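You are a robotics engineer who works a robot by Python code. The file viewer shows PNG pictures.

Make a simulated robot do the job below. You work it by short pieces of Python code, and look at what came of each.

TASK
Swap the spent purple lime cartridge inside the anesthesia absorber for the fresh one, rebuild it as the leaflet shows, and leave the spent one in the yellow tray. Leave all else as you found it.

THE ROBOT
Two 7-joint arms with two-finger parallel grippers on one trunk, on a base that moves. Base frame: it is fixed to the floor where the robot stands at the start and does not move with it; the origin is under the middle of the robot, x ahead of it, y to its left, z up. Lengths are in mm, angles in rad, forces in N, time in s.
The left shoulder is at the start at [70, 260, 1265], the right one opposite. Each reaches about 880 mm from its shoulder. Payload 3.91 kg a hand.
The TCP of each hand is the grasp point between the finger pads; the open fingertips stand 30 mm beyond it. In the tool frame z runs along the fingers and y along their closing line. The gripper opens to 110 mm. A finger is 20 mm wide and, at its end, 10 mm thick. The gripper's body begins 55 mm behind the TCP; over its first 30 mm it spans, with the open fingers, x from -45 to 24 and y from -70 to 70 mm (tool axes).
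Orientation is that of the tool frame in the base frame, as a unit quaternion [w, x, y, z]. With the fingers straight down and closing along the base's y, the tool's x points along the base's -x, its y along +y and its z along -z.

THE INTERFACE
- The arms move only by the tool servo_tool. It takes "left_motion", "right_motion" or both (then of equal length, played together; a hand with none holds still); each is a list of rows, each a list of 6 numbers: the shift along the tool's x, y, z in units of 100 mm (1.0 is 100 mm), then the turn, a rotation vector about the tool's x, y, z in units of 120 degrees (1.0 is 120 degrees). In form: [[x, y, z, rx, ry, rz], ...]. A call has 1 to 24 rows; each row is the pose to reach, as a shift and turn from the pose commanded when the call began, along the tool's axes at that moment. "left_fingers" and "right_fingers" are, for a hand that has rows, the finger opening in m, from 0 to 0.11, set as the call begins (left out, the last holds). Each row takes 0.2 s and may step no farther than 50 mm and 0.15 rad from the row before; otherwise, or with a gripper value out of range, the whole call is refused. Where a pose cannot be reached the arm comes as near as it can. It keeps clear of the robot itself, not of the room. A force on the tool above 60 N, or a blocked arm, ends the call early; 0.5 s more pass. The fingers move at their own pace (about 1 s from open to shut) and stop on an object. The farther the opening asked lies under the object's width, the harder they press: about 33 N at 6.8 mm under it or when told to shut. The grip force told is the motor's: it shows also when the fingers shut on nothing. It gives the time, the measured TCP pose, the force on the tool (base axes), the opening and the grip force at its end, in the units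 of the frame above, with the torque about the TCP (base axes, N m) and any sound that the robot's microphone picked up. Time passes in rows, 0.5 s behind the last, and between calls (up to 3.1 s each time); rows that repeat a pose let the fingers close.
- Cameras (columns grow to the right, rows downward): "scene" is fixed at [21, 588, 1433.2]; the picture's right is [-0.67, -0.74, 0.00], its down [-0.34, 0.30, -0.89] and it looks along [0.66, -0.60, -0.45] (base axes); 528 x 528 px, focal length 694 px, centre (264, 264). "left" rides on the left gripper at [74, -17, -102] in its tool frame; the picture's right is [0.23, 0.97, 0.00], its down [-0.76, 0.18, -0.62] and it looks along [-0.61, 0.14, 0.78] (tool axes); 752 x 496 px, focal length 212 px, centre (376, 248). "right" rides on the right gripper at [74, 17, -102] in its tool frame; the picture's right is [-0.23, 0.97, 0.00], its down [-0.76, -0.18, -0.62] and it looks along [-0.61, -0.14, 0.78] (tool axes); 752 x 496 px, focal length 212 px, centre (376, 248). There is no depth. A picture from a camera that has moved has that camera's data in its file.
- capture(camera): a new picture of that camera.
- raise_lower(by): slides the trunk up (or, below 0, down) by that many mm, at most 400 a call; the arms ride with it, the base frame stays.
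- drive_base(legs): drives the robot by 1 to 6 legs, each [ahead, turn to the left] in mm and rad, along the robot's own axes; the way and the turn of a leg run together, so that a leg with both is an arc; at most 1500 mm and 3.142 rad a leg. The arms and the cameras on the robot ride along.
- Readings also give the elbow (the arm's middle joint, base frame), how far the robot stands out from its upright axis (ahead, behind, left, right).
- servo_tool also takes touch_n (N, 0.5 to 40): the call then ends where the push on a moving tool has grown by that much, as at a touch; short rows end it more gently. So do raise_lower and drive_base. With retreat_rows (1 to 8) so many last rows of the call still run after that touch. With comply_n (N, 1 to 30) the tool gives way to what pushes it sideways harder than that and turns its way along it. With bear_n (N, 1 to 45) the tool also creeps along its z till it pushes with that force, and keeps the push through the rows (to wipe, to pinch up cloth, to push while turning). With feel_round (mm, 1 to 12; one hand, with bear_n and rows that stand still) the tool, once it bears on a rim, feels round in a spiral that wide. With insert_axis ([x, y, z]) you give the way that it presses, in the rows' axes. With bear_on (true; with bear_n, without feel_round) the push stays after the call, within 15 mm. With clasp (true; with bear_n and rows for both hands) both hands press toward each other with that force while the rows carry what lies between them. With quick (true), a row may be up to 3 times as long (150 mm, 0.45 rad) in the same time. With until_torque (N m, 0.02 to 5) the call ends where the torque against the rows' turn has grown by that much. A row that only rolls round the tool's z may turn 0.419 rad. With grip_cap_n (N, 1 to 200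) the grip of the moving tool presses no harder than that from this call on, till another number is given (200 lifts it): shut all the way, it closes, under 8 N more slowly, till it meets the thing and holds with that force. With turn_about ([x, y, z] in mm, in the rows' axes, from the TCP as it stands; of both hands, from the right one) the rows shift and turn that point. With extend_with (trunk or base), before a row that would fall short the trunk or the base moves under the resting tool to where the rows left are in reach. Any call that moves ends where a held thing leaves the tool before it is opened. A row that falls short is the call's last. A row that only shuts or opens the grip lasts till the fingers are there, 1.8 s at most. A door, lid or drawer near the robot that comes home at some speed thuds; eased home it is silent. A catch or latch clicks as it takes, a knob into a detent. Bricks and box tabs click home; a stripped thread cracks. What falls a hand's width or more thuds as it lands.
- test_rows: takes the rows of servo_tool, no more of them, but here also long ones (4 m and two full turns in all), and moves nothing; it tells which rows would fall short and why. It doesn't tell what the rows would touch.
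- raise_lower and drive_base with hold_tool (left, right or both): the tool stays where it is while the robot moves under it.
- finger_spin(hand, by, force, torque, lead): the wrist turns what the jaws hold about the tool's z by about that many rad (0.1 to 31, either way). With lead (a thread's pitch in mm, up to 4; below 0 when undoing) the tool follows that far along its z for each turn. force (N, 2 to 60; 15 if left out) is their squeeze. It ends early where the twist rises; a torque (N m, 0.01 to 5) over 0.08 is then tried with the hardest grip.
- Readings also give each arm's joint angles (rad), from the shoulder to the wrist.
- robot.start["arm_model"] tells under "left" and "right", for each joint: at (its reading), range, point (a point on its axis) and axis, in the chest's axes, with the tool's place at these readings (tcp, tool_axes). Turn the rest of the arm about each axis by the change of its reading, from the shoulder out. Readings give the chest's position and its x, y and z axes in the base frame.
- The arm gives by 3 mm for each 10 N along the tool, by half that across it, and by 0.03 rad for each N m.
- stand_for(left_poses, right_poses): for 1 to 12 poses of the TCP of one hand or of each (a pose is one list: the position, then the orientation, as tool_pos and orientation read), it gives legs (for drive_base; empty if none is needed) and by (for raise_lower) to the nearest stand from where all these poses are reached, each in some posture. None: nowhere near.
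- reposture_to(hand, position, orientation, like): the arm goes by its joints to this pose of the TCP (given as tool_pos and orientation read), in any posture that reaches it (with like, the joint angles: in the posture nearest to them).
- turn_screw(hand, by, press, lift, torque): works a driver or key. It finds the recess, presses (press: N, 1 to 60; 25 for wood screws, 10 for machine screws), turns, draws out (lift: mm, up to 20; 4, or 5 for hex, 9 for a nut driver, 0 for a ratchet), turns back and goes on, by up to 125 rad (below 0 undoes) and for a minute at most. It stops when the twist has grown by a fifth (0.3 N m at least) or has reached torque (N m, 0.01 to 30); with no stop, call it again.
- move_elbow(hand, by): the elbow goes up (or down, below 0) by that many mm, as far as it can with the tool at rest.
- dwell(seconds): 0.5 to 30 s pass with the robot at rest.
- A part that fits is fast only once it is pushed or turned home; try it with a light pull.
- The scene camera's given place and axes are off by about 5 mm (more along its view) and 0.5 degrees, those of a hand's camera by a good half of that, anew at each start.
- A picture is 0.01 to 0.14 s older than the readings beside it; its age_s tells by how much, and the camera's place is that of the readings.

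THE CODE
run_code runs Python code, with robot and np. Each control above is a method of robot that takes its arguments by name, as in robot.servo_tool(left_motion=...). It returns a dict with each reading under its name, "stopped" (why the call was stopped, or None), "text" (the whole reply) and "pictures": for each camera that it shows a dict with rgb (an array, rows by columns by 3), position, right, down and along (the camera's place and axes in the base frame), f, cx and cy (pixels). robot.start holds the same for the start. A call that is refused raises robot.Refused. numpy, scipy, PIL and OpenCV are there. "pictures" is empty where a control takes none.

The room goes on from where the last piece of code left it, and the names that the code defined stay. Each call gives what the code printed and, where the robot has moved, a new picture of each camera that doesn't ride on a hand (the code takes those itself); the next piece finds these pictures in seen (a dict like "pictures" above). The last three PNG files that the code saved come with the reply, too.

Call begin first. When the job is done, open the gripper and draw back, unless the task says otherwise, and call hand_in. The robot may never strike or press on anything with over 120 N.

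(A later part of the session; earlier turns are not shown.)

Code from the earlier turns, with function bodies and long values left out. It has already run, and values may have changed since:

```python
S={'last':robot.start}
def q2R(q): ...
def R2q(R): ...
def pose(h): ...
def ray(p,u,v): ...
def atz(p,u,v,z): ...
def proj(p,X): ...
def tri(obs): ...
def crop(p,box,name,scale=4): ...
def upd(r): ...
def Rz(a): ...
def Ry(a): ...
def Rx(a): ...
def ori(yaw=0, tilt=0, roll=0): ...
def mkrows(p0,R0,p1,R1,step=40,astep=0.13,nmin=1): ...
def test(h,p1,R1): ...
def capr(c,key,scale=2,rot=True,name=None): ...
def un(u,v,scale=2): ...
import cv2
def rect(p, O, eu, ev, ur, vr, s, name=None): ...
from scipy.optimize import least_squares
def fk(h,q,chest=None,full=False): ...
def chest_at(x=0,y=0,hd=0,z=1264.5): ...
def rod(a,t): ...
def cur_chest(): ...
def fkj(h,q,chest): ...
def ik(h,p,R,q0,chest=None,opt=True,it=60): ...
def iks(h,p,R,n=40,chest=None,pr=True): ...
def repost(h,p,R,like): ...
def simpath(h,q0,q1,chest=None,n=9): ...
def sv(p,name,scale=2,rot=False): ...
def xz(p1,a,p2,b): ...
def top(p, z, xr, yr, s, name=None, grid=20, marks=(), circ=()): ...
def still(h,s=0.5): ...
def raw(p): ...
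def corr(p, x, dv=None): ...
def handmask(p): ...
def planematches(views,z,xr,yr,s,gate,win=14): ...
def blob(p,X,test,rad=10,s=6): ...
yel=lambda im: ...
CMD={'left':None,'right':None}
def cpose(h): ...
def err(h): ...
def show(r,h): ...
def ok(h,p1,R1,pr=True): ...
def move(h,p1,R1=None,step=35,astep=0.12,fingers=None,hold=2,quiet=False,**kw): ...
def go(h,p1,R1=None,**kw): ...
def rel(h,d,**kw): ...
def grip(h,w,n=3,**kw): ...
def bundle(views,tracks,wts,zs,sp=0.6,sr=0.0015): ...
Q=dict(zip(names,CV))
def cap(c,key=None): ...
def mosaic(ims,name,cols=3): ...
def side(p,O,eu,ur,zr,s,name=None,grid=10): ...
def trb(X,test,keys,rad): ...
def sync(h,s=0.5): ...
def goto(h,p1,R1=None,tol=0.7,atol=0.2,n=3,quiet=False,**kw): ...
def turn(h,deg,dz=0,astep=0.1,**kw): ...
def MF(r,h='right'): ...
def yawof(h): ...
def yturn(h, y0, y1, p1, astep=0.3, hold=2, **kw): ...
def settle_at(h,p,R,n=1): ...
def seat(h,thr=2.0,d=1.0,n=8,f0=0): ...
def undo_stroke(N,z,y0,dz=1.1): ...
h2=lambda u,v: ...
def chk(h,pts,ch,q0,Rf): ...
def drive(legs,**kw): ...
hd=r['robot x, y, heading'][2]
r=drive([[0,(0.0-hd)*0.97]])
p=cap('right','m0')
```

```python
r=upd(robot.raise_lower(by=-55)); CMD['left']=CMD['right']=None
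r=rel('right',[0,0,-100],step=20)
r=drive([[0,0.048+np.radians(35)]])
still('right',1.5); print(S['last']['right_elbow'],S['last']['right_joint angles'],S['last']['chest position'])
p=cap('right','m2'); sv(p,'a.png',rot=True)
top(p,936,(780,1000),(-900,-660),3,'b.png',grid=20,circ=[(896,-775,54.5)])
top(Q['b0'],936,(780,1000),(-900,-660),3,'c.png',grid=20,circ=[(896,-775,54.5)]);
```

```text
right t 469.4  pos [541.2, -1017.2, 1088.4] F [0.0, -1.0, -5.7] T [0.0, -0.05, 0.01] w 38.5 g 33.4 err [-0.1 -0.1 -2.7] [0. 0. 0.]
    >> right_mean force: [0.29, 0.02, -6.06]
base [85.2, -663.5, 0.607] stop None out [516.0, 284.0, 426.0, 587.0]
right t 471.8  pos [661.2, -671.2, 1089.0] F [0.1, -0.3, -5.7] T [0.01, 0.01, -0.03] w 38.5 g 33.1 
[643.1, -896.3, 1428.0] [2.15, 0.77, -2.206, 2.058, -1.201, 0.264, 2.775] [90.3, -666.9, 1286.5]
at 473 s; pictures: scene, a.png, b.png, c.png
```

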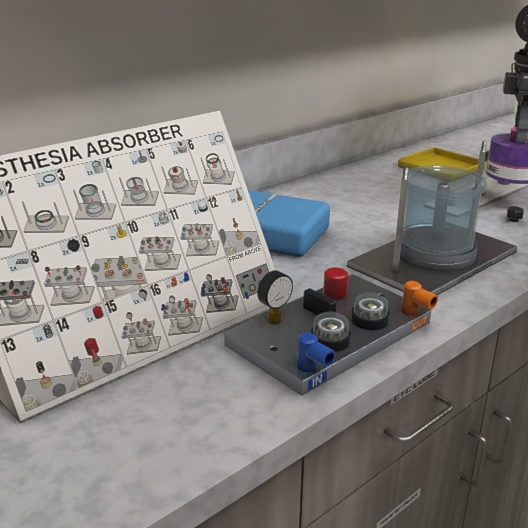

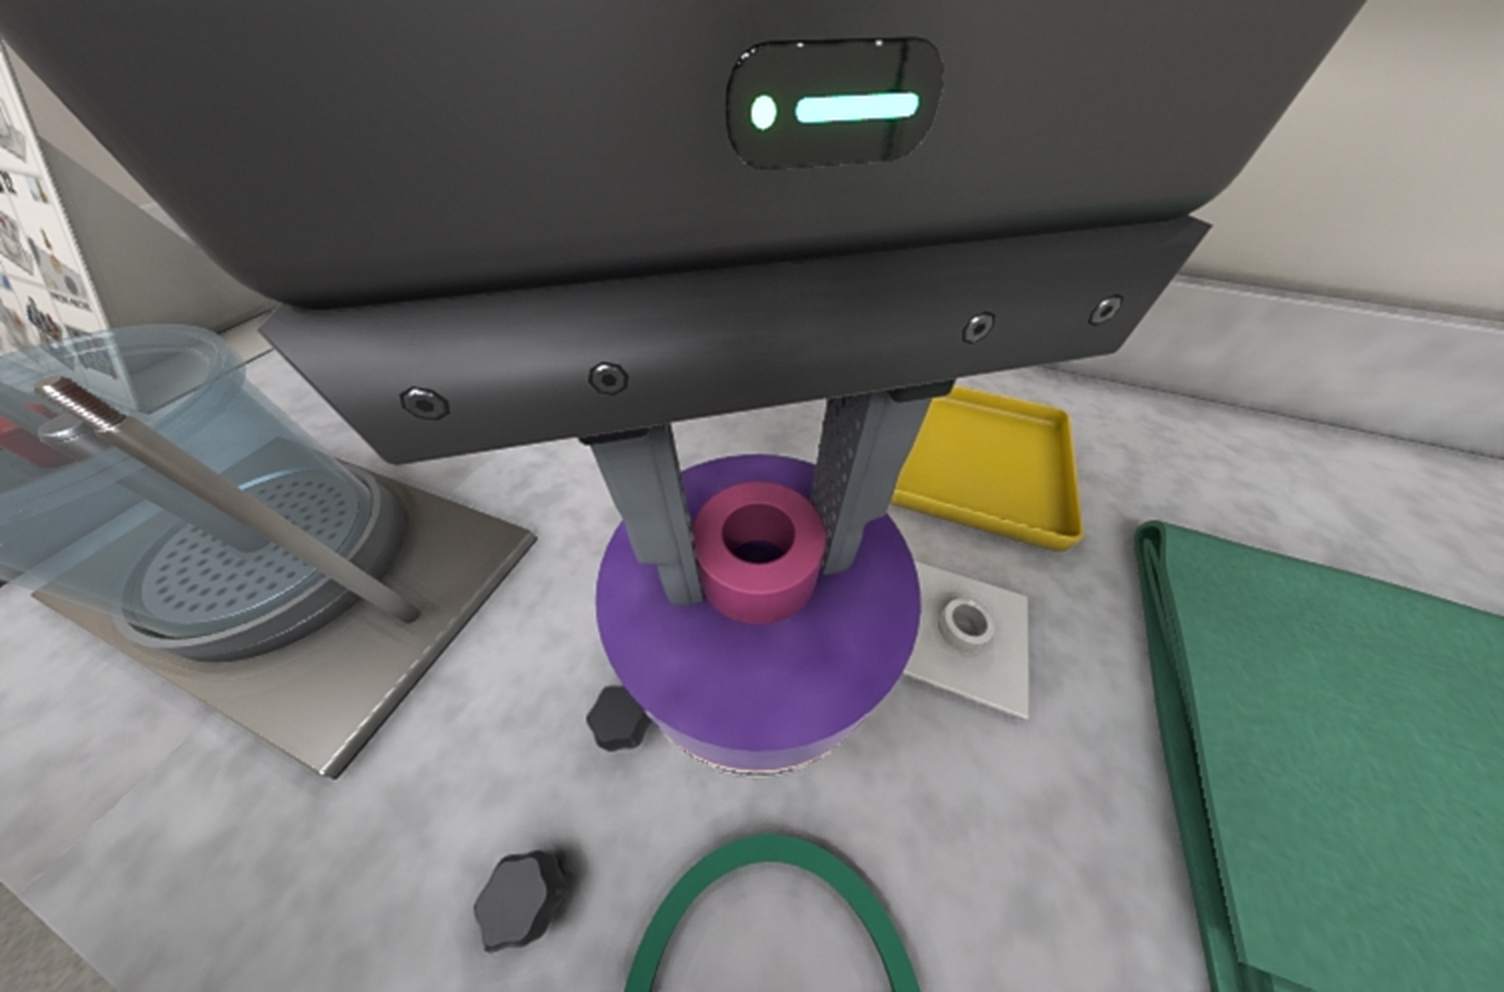

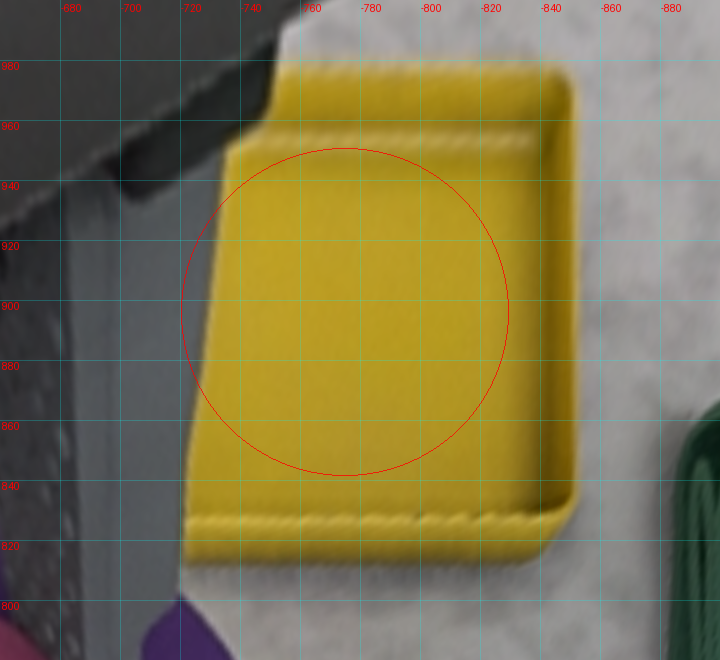

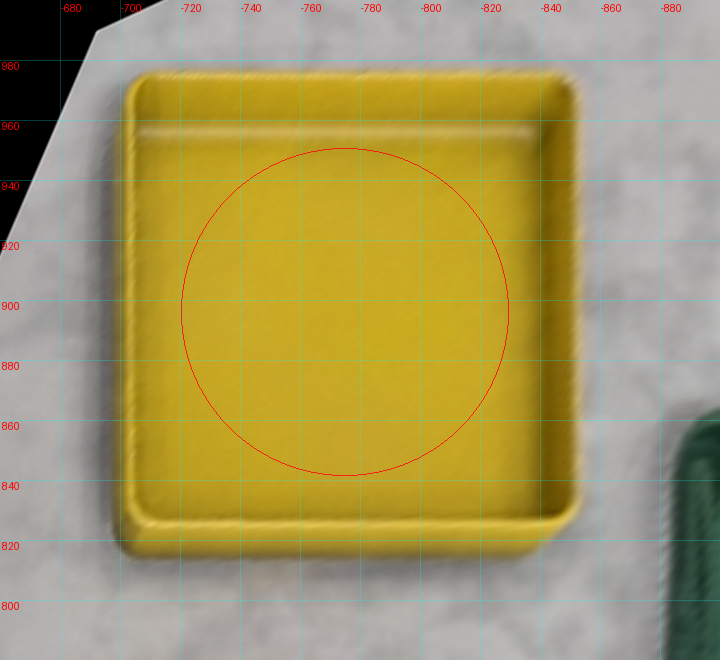

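```python
TR=np.array([899,-777.])
print(ok('right',[*TR,1070],ori(35)),ok('right',[*TR,1025],ori(35)))
r=go('right',[700,-700,1070],ori(35),step=15); print(r['right_elbow'])
r=go('right',[800,-745,1068],ori(35),step=15); print(r['right_elbow'])
r=go('right',[*TR,1066],ori(35),step=15); print(r['right_elbow'],r['right_joint angles'])
still('right'); p=cap('right','m3'); sv(p,'a.png',rot=True)
top(p,937,(780,1000),(-900,-660),3,'b.png',grid=20,circ=[(*pose('right')[0][:2],54.5)]);
```

```text
True True
right t 475.3  pos [699.5, -701.0, 1069.0] F [0.3, -0.1, -5.7] T [-0.01, 0.02, 0.01] w 38.5 g 33.2 err [-0.5 -1.  -1. ] [-0.25  0.04 -0.2 ]
    >> right_mean force: [0.13, -0.17, -5.53]
[643.6, -920.2, 1410.4]
right t 477.4  pos [801.0, -745.9, 1067.7] F [-0.1, 0.1, -5.1] T [0.04, -0.01, 0.01] w 38.5 g 32.7 err [ 1.  -0.9 -0.3] [-0.25  0.04 -0.2 ]
    >> right_mean force: [0.29, -0.46, -5.77]
[648.3, -925.0, 1392.3]
right t 479.6  pos [899.0, -775.7, 1064.8] F [-0.1, 0.4, -5.4] T [-0.01, 0.0, 0.0] w 38.5 g 33.3 err [-0.   1.3 -1.2] [ 0.21 -0.29 -0.09]
    >> right_mean force: [0.32, -0.3, -5.82]
[664.4, -856.9, 1368.7] [1.925, 0.698, -2.423, 0.916, -1.222, 0.583, 1.777]
at 480 s; pictures: scene, a.png, b.png
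```

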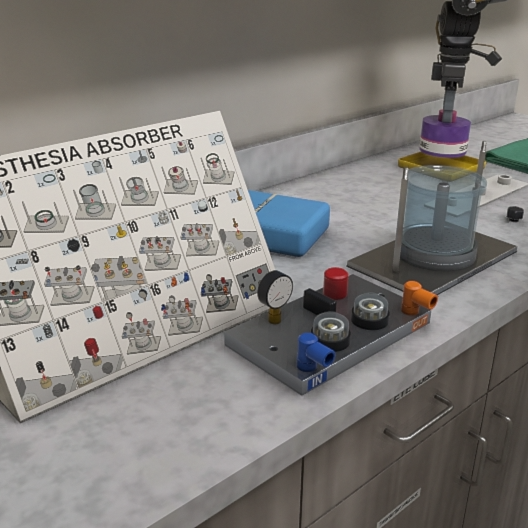

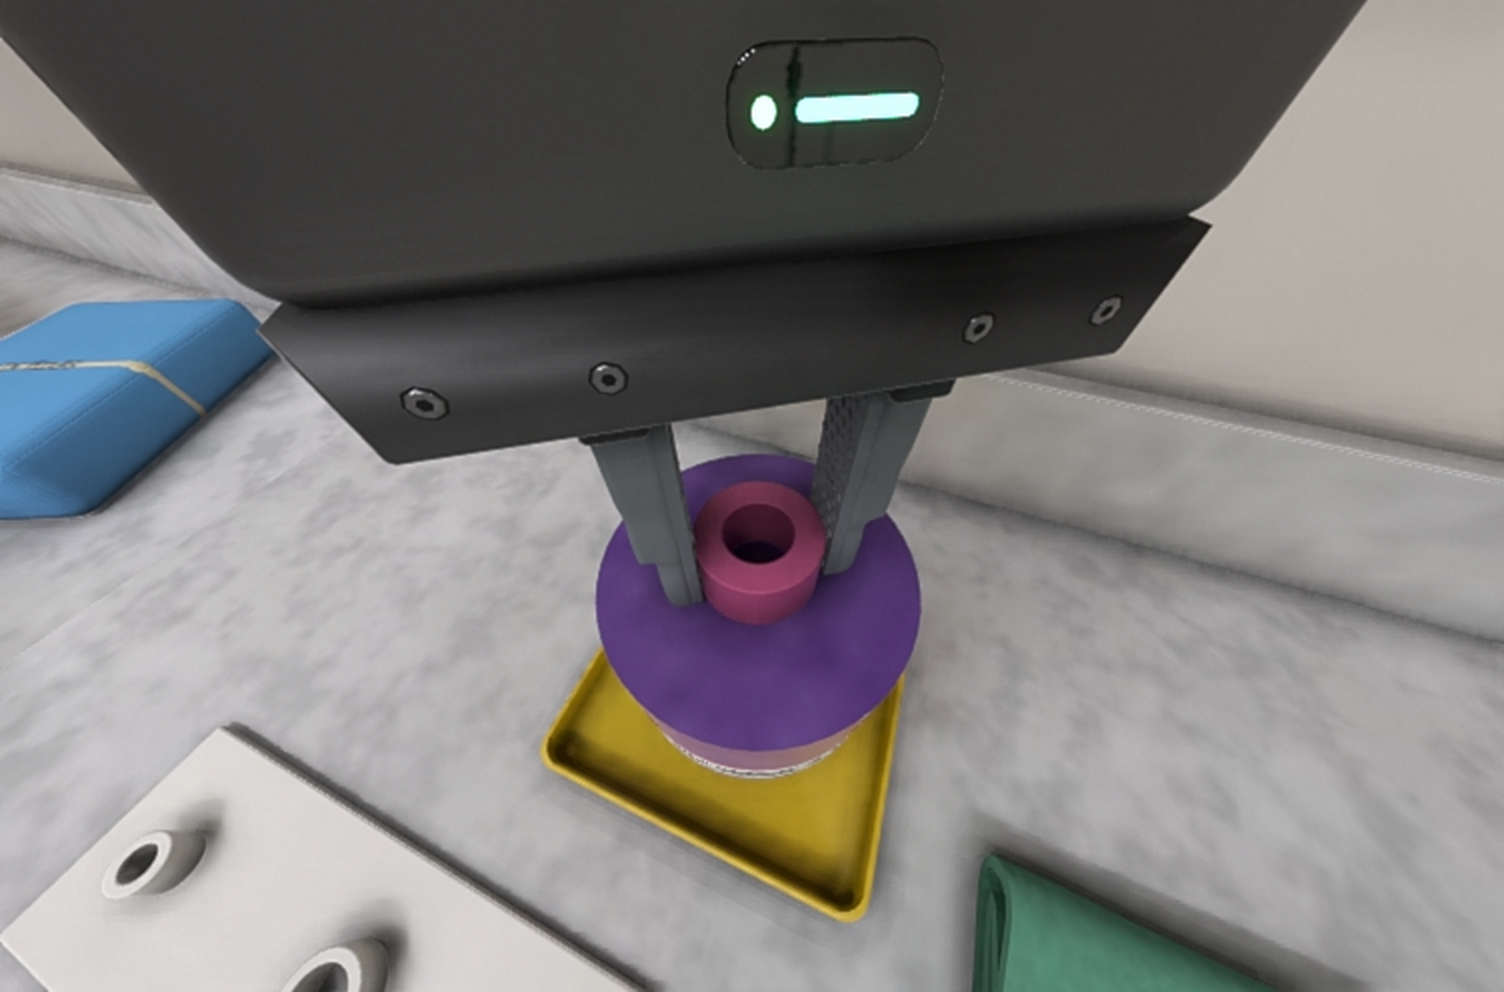

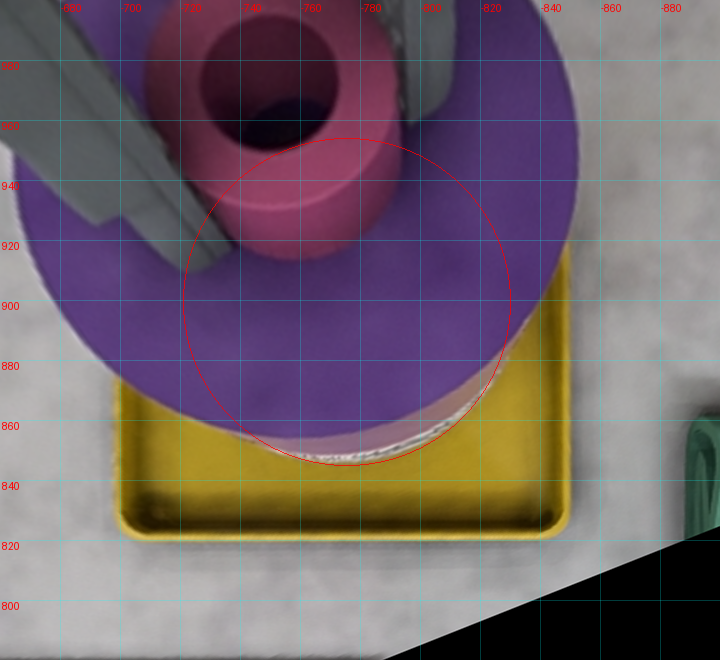

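```python
TR=np.array([896,-774.5])
r=go('right',[*TR,1045],ori(35),step=5,touch_n=3)
if not r['stopped']: r=move('right',[*TR,1020],ori(35),step=1.5,touch_n=3)
for i in range(6):
    r=rel('right',[0,0,-1.0],hold=3)
    if MF(r)[2]>-0.8: break
KT=pose('right'); print(KT[0])
if MF(r)[2]>-0.8:
    r=grip('right',0.058,n=4)
    r=rel('right',[0,0,42],step=8)
    p=cap('right','m4'); sv(p,'a.png',rot=True)
```

```text
right t 481.6  pos [896.4, -774.4, 1044.2] F [0.5, 0.0, -5.4] T [0.01, 0.01, 0.0] w 38.5 g 33.1 err [ 0.4  0.1 -0.8] [ 0.18 -0.18 -0.09]
    >> right_mean force: [0.45, -0.21, -5.47]
right t 484.9 STOP: stopped in row 14 (right hand): the force on the tool changed by as much as was asked; the commanded pose now  pos [895.4, -773.5, 1027.1] F [-0.1, -0.1, -5.2] T [0.0, 0.0, -0.02] w 38.5 g 33.0 
right t 486.3  pos [895.9, -773.2, 1026.8] F [-0.3, 0.6, -2.3] T [-0.07, 0.05, -0.01] w 38.5 g 33.2 err [0.5 0.2 0.7] [-0.18  0.18 -0.  ]
    >> right_mean force: [-0.02, -0.11, -3.09]
right t 487.2  pos [895.8, -773.2, 1026.8] F [-0.1, 0.5, -2.8] T [-0.1, 0.04, 0.02] w 38.5 g 33.4 err [0.4 0.2 1.7] [-0.18  0.18 -0.  ]
    >> right_mean force: [0.45, 0.64, -2.68]
right t 488.1  pos [896.4, -773.2, 1026.3] F [0.1, 0.7, 1.0] T [-0.13, 0.11, 0.0] w 38.5 g 32.3 err [1.  0.2 2.2] [-0.18  0.18  0.11]
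    >> right_mean force: [0.94, -0.01, 0.38]
[ 896.4 -773.2 1026.3]
right t 490.4  pos [896.6, -773.4, 1026.4] F [0.0, -1.2, -0.4] T [0.01, 0.0, 0.0] w 57.4 g 0.1 err [1.2 0.  2.3] [-0.21  0.29  0.11]
    >> right_mean force: [-0.13, 0.02, -0.61]
right t 492.0  pos [895.6, -773.4, 1067.2] F [0.1, -0.3, 1.5] T [0.01, 0.01, -0.01] w 57.4 g 0.0 err [0.2 0.  1.1] [-0.21  0.29  0.11]
    >> right_mean force: [0.03, -0.23, -0.12]
at 492 s; pictures: scene, a.png
```

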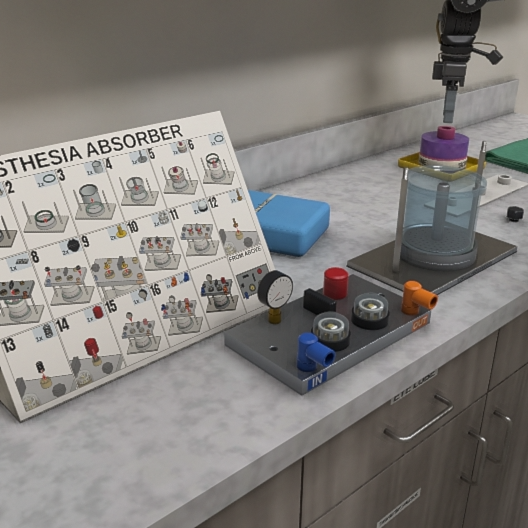

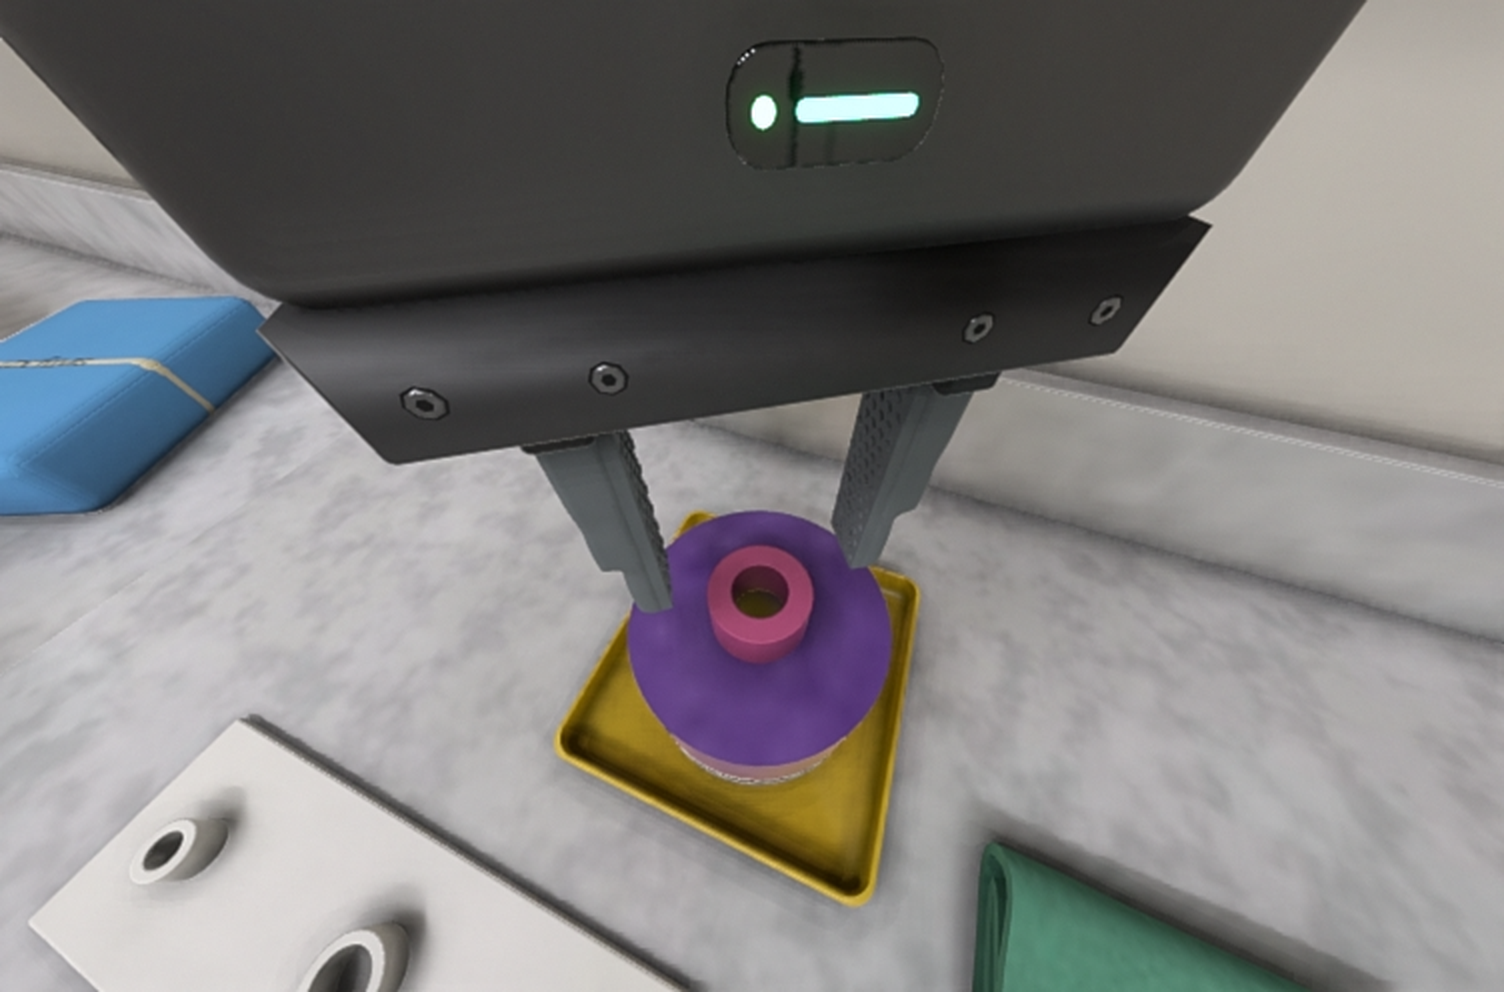

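```python
r=go('right',[640,-670,1075],ori(35),step=25)
bx,by,bh=S['last']['robot x, y, heading']
def c2w(x,y,z):
    bx,by,bh=S['last']['robot x, y, heading']; return np.array([bx,by,0])+Rz(np.degrees(bh))@np.array([x,y,z],float)
r=upd(robot.raise_lower(by=40)); CMD['left']=CMD['right']=None
r=go('right',[600,-660,1210],ori(60),step=25); print(r['right_elbow'])
r=go('right',c2w(440,-190,1215),ori(90),step=25); print(r['right_elbow'],r['stands out'],r['right_joint angles'])
e=np.array(r['right_elbow'])[:2]-[bx,by]; print('elbow radius',np.linalg.norm(e))
print('wall',[atz(Q['d5'],*un(*uv),0).round(0) for uv in ((60,900),(130,860),(440,680))], [atz(Q['u0'],*un(*uv),0).round(0) for uv in ((160,950),(280,895))])
print('cyl top',tri([(Q['d5'],*un(190,578)),(Q['u0'],*un(348,630))]))
```

```text
right t 495.8  pos [640.7, -672.3, 1074.4] F [-0.1, -0.2, -0.6] T [0.0, -0.02, 0.01] w 57.4 g 0.2 err [ 0.7 -2.3 -0.6] [-0.03  0.11  0.02]
    >> right_mean force: [-0.08, -0.01, -0.15]
right t 499.1  pos [599.0, -661.4, 1211.5] F [0.2, -0.3, -0.1] T [-0.03, 0.03, 0.0] w 57.4 g 0.0 err [-1.  -1.4  1.5] [0.34 0.33 0.16]
    >> right_mean force: [-0.09, 0.11, 0.06]
[616.4, -902.6, 1518.3]
right t 500.8  pos [553.2, -570.7, 1214.4] F [0.3, -0.8, 0.3] T [0.03, 0.01, 0.0] w 57.4 g 0.0 err [-1.8 -2.1 -0.6] [-0.16  0.16  0.32]
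    >> right_mean force: [-0.3, 0.33, -0.04]
[612.8, -800.9, 1536.4] [496.0, 284.0, 427.0, 482.0] [2.25, 0.476, -1.965, 2.143, -1.192, 0.473, 2.241]
elbow radius 545.1976889165983
wall [array([-596.,  978.,    0.]), array([-481.,  979.,    0.]), array([ 252., 1000.,    0.])] [array([-547., 1005.,    0.]), array([-318., 1000.,    0.])]
cyl top (array([  5.457, 927.302, 707.619]), [[0.0, 0.0], [-0.0, -0.0]])
at 501 s; pictures: scene
```

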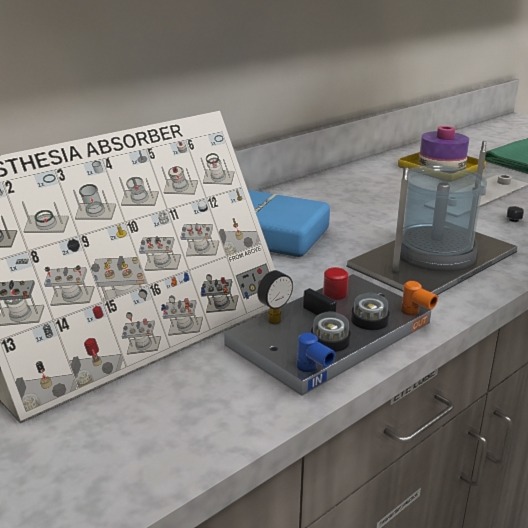

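```python
hd=S['last']['robot x, y, heading'][2]
r=drive([[0,(np.pi/2-hd)*0.99]])
r=drive([[350,0]])
pl,Rl=cpose('left'); print(pl)
if ok('left',pl+[0,0,0],ori(90,55)): 
    r=go('left',pl,ori(90,55)); still('left'); p=cap('left','w0'); sv(p,'a.png',rot=True); uv=proj(p,[21,588,1433]); print((751-uv[0])*2,(495-uv[1])*2)
    r=go('left',pl,Rl)
```

```text
base [91.2, -666.4, 1.568] stop None out [496.0, 284.0, 429.0, 481.0]
right t 504.1  pos [277.4, -230.2, 1214.9] F [-0.8, -0.1, 0.5] T [0.0, -0.03, -0.03] w 57.4 g 0.0 
base [93.9, -300.4, 1.571] stop None out [496.0, 284.0, 428.0, 482.0]
right t 507.1  pos [280.0, 130.5, 1214.9] F [-0.5, -0.1, 0.4] T [-0.03, 0.03, 0.01] w 57.4 g 0.1 
[-104.7  147.4 1312.1]
NOT OK [-105.  147. 1312.] left hand would fall short: row 4, 5 (row 4: joint 1, 3, 4 at its end (1 is at the shoulder); short by 1.0 mm and 0.052 rad; the last pose is in reach with the trunk moved by -100.0 mm; with extend_with the robot looks for a place from which the rows are in reach)
at 508 s; pictures: scene
```

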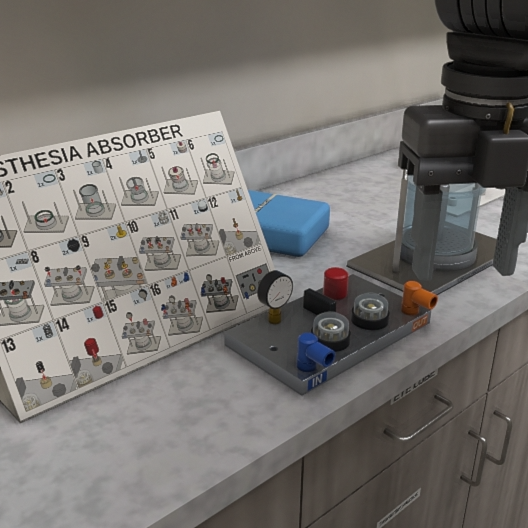

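```python
for pp,tt in ((pl+[0,50,0],55),(pl+[0,60,30],48),(pl+[0,40,0],45)):
    if ok('left',pp,ori(90,tt)):
        r=go('left',pp,ori(90,tt)); still('left'); p=cap('left','w0'); sv(p,'a.png',rot=True); uv=proj(p,[21,588,1433]); print((751-uv[0])*2,(495-uv[1])*2)
        r=go('left',pl,Rl); break
```

```text
left t 509.4  pos [-106.0, 197.5, 1312.8] F [0.8, 0.0, -1.2] T [0.03, 0.0, -0.01] w 110.0 g 0.0 err [-1.3  0.1  0.7] [ 0.09  0.01 -0.36]
    >> left_mean force: [-0.15, -0.18, 0.18]
914.3770491909886 440.52751017834635
left t 512.7  pos [-105.3, 147.2, 1315.0] F [-1.0, -0.4, -0.7] T [-0.05, -0.01, 0.0] w 110.0 g 0.1 err [-0.6 -0.2  2.9] [ 0.17  0.01 -0.08]
    >> left_mean force: [0.22, 0.08, -0.21]
at 513 s; pictures: scene, a.png
```

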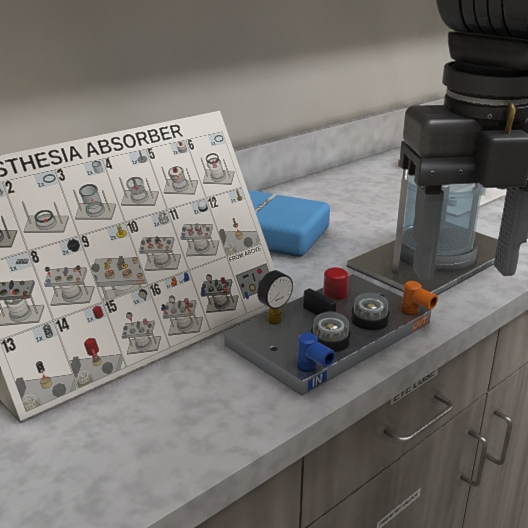

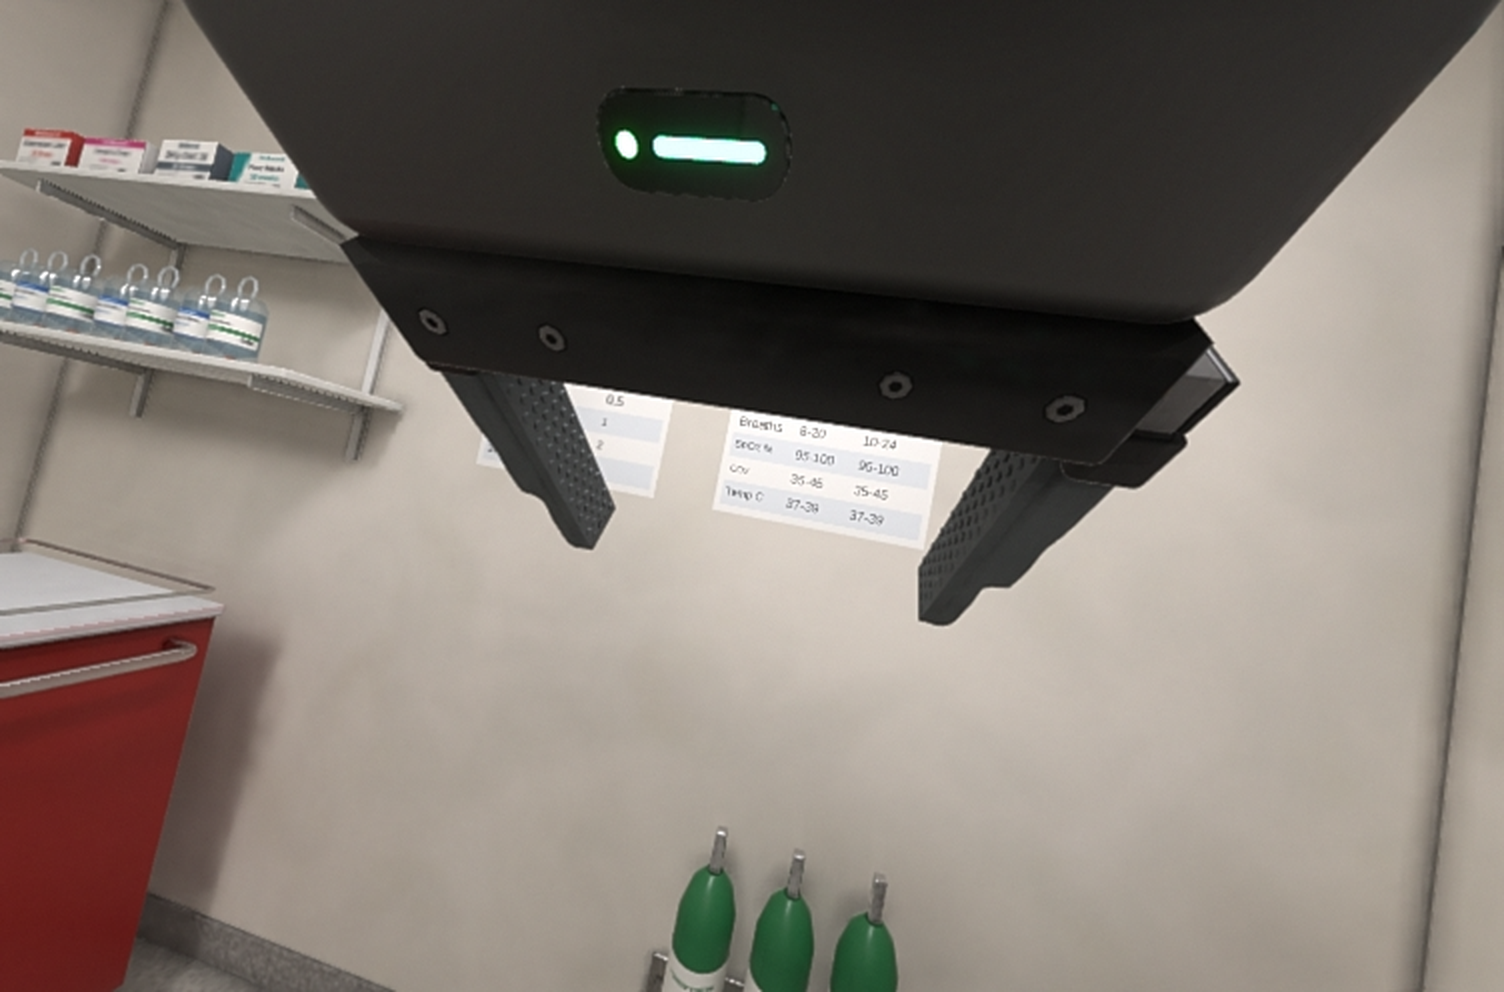

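```python
r=drive([[0,0.02]])
r=drive([[570,0]])
hd=r['robot x, y, heading'][2]
r=drive([[0,np.radians(45)-hd]])
still('right',1.5); print(S['last']['right_elbow'],S['last']['right_joint angles'],S['last']['chest position'],pose('right')[0],yawof('right'))
p=cap('right','f0'); sv(p,'a.png',rot=True)
top(p,1014,(600,800),(380,580),4,'b.png',grid=20);
```

```text
base [87.7, -301.8, 1.591] stop None out [496.0, 284.0, 434.0, 480.0]
right t 513.4  pos [268.8, 134.6, 1213.0] F [0.2, 0.0, -0.3] T [0.01, 0.01, 0.0] w 57.4 g 0.2 
base [80.6, 260.7, 1.591] stop None out [495.0, 284.0, 433.0, 482.0]
right t 516.8  pos [257.3, 702.6, 1213.1] F [-1.3, 1.1, -0.6] T [0.01, 0.0, 0.02] w 57.4 g 0.1 
base [82.6, 261.3, 0.803] stop None out [496.0, 284.0, 433.0, 481.0]
right t 520.0  pos [518.1, 444.3, 1213.7] F [0.7, -0.8, -0.7] T [0.0, 0.02, 0.0] w 57.4 g 0.0 
[615.8, 229.7, 1537.1] [2.25, 0.478, -1.963, 2.142, -1.194, 0.473, 2.238] [80.4, 264.1, 1326.0] [ 518.4  444.2 1213.6] 101.03449679606253
at 522 s; pictures: scene, a.png, b.png
```

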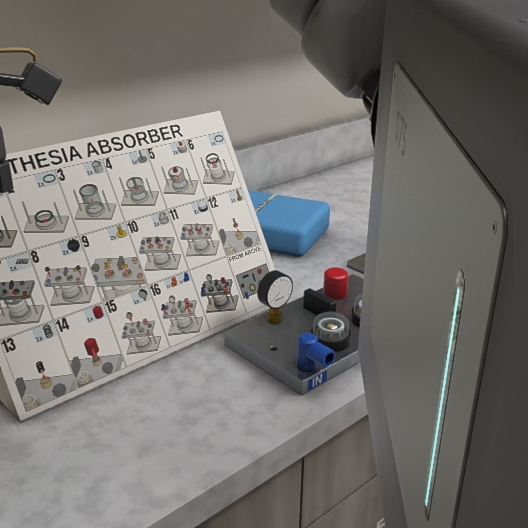

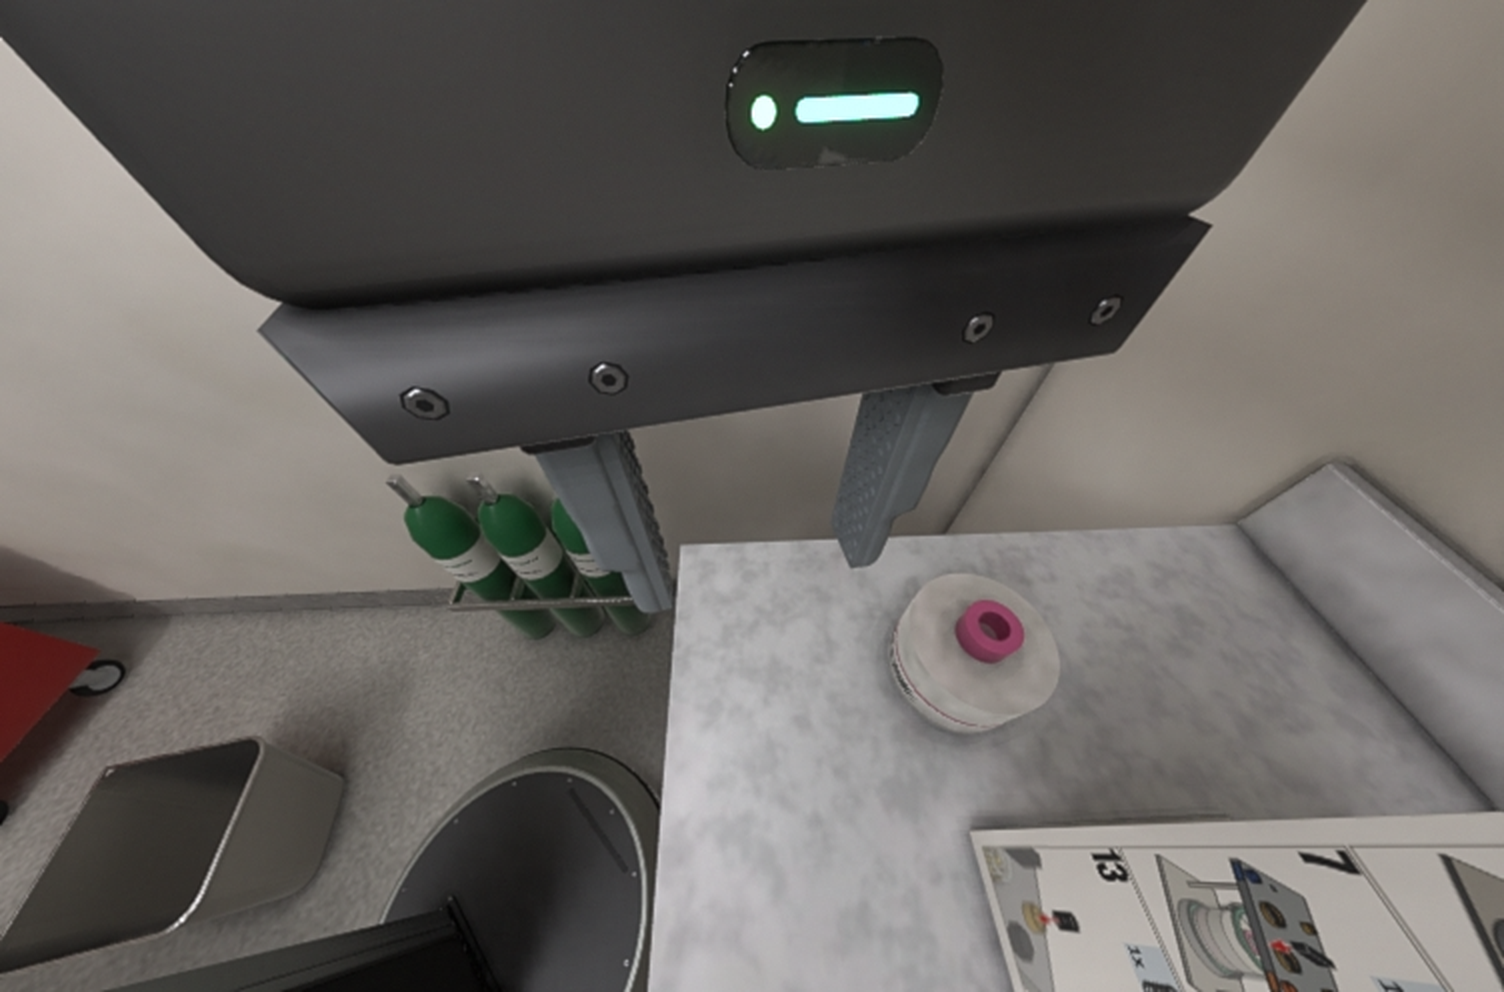

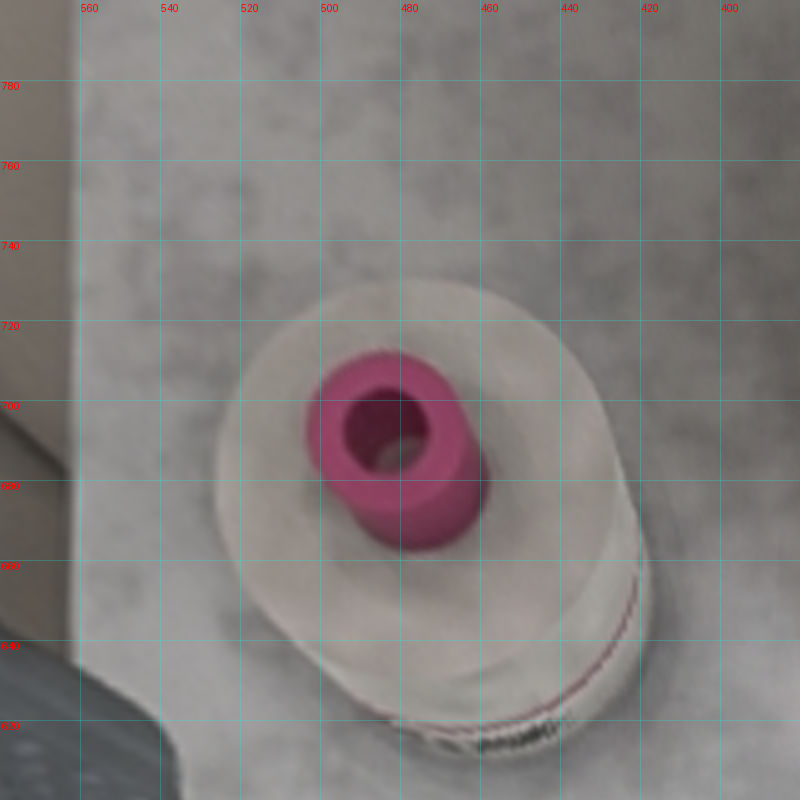

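```python
print('bin',[atz(Q['f0'],*un(*uv),0).round(0) for uv in ((345,780),(310,885))],[atz(Q['f0'],*un(*uv),300).round(0) for uv in ((262,738),(185,925))])
FC=np.array([692.5,483.5])
r=upd(robot.raise_lower(by=-30)); CMD['left']=CMD['right']=None
r=go('right',[560,450,1085],ori(60),step=25); print(r['right_elbow'])
r=go('right',[640,470,1070],ori(50),step=20); print(r['right_elbow'])
r=goto('right',[*FC,1065],ori(45),step=15,n=2,fingers=0.056); print(r['right_elbow'])
p=cap('right','f1'); sv(p,'a.png',rot=True)
top(p,1014,(632,752),(423,543),6,'b.png',grid=10,circ=[(*pose('right')[0][:2],20),(*pose('right')[0][:2],11)]);
```

```text
bin [array([-538.,  524.,    0.]), array([-507.,  322.,    0.])] [array([-514.,  573.,  300.]), array([-456.,  291.,  300.])]
right t 525.2  pos [559.6, 449.2, 1083.2] F [0.8, 1.2, 1.0] T [-0.01, 0.03, 0.01] w 57.4 g 0.0 err [-0.4 -0.8 -1.8] [ 0.11 -0.2  -0.25]
    >> right_mean force: [0.88, 0.14, -0.4]
[653.1, 248.0, 1430.4]
right t 526.8  pos [640.8, 469.1, 1071.4] F [-0.2, 0.3, -1.1] T [0.01, -0.01, 0.0] w 57.4 g 0.1 err [ 0.8 -0.9  1.4] [ 0.05 -0.1   0.16]
    >> right_mean force: [0.52, 0.01, 0.29]
[657.5, 241.7, 1411.2]
right t 530.3  pos [694.9, 483.1, 1064.1] F [0.8, 0.3, -0.6] T [0.04, -0.02, 0.0] w 56.6 g 0.0 err [ 2.4 -0.4 -0.9] [-0.32 -0.13 -0.33]
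    >> right_mean force: [-0.16, -0.26, -0.28]
[659.8, 258.8, 1399.9]
at 530 s; pictures: scene, a.png, b.png
```

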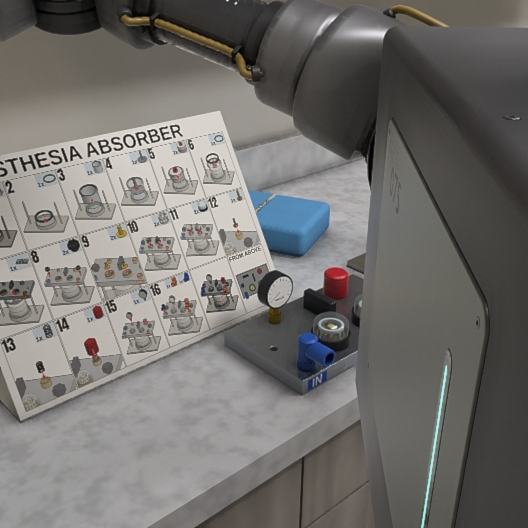

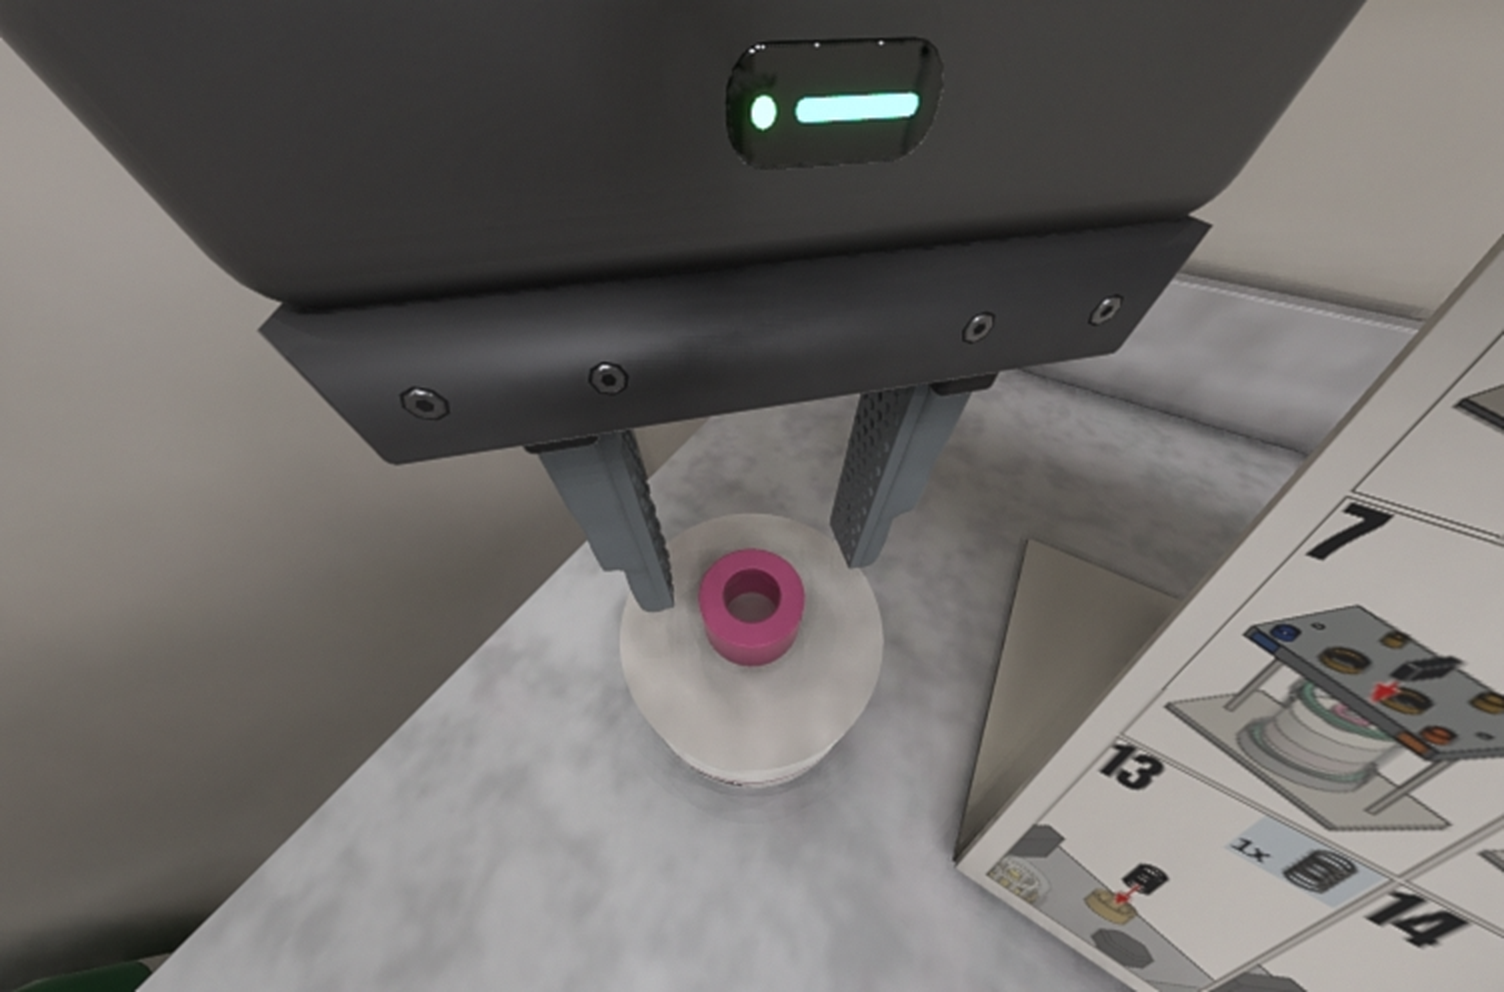

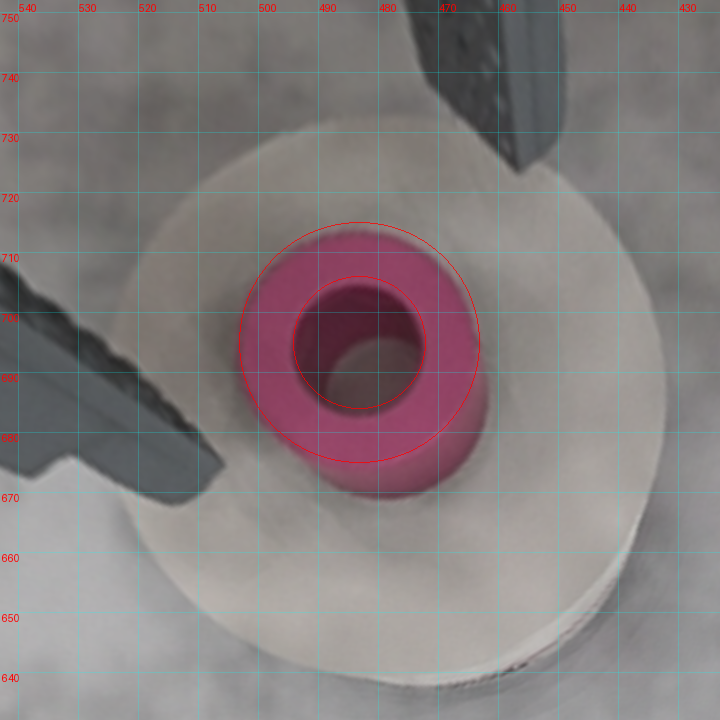

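```python
CMD['right']=pose('right')
r=go('right',[693.5,483.3,1024],ori(45),step=5,touch_n=4); assert not r['stopped']
def intool(p,X): return p['R'].T@(np.array(X)-p['tcp'])
def fitcirc(p,z,c0,r0,dr=3,s=8,chan=None,arc=(0,360),sign=0):
    # radial edge fit on plane z
    ang=np.radians(np.arange(arc[0],arc[1],4.0)); rr=np.arange(r0-dr,r0+dr,1/s); c=np.array(c0,float)
    img=p['rgb'].astype(np.float32); g=img.mean(2) if chan is None else img@np.array(chan,np.float32)
    for it in range(3):
        X=np.stack([c[0]+np.outer(np.cos(ang),rr),c[1]+np.outer(np.sin(ang),rr),np.full((len(ang),len(rr)),z)],-1)
        uv=proj(p,X.reshape(-1,3)).reshape(len(ang),len(rr),2).astype(np.float32)
        I=cv2.remap(g,uv[...,0],uv[...,1],cv2.INTER_CUBIC); D=cv2.GaussianBlur(np.gradient(I,axis=1),(0,0),sigmaX=3,sigmaY=0.5); D=np.abs(D) if sign==0 else D*sign
        k=D[:,2:-2].argmax(1)+2; pts=np.c_[c[0]+np.cos(ang)*rr[k],c[1]+np.sin(ang)*rr[k]]
        sol=least_squares(lambda x:np.linalg.norm(pts-x[:2],axis=1)-x[2],[*c,r0],loss='cauchy',f_scale=0.25); c=sol.x[:2]
    return c,sol.x[2],np.median(np.abs(sol.fun))
def collar(p):
    z=p['tcp'][2]-10; c,r,e=fitcirc(p,z,p['tcp'][:2],11,dr=3,sign=1); return intool(p,[*c,z]).round(2),round(r,2),round(e,2)
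p=cap('right','f2'); print(collar(p),collar(Q['k0']),collar(Q['k1']))
r=grip('right',0.0,n=6)
p=cap('right','f3'); print(collar(p)); sv(p,'a.png',rot=True)
```

```text
right t 532.7  pos [691.8, 484.6, 1024.8] F [-0.7, -0.8, -0.3] T [0.0, 0.0, 0.02] w 56.6 g 0.1 err [-1.7  1.3  0.8] [ 0.09 -0.21 -0.08]
    >> right_mean force: [0.0, 0.04, -0.18]
(array([ 1.33, -0.2 , 10.  ]), np.float64(10.8), np.float64(0.07)) (array([-0.6 , -0.57, 10.  ]), np.float64(11.45), np.float64(0.08)) (array([-0.77, -0.34, 10.  ]), np.float64(11.38), np.float64(0.13))
right t 534.7  pos [691.4, 484.6, 1024.0] F [-0.3, 0.1, 1.4] T [-0.29, -0.27, -0.05] w 38.8 g 32.8 err [-2.1  1.3  0. ] [ 0.15 -0.06 -0.23]
    >> right_mean force: [0.06, -0.27, 0.65]
(array([ 0.16, -1.51, 10.  ]), np.float64(11.03), np.float64(0.09))
at 535 s; pictures: scene, a.png
```

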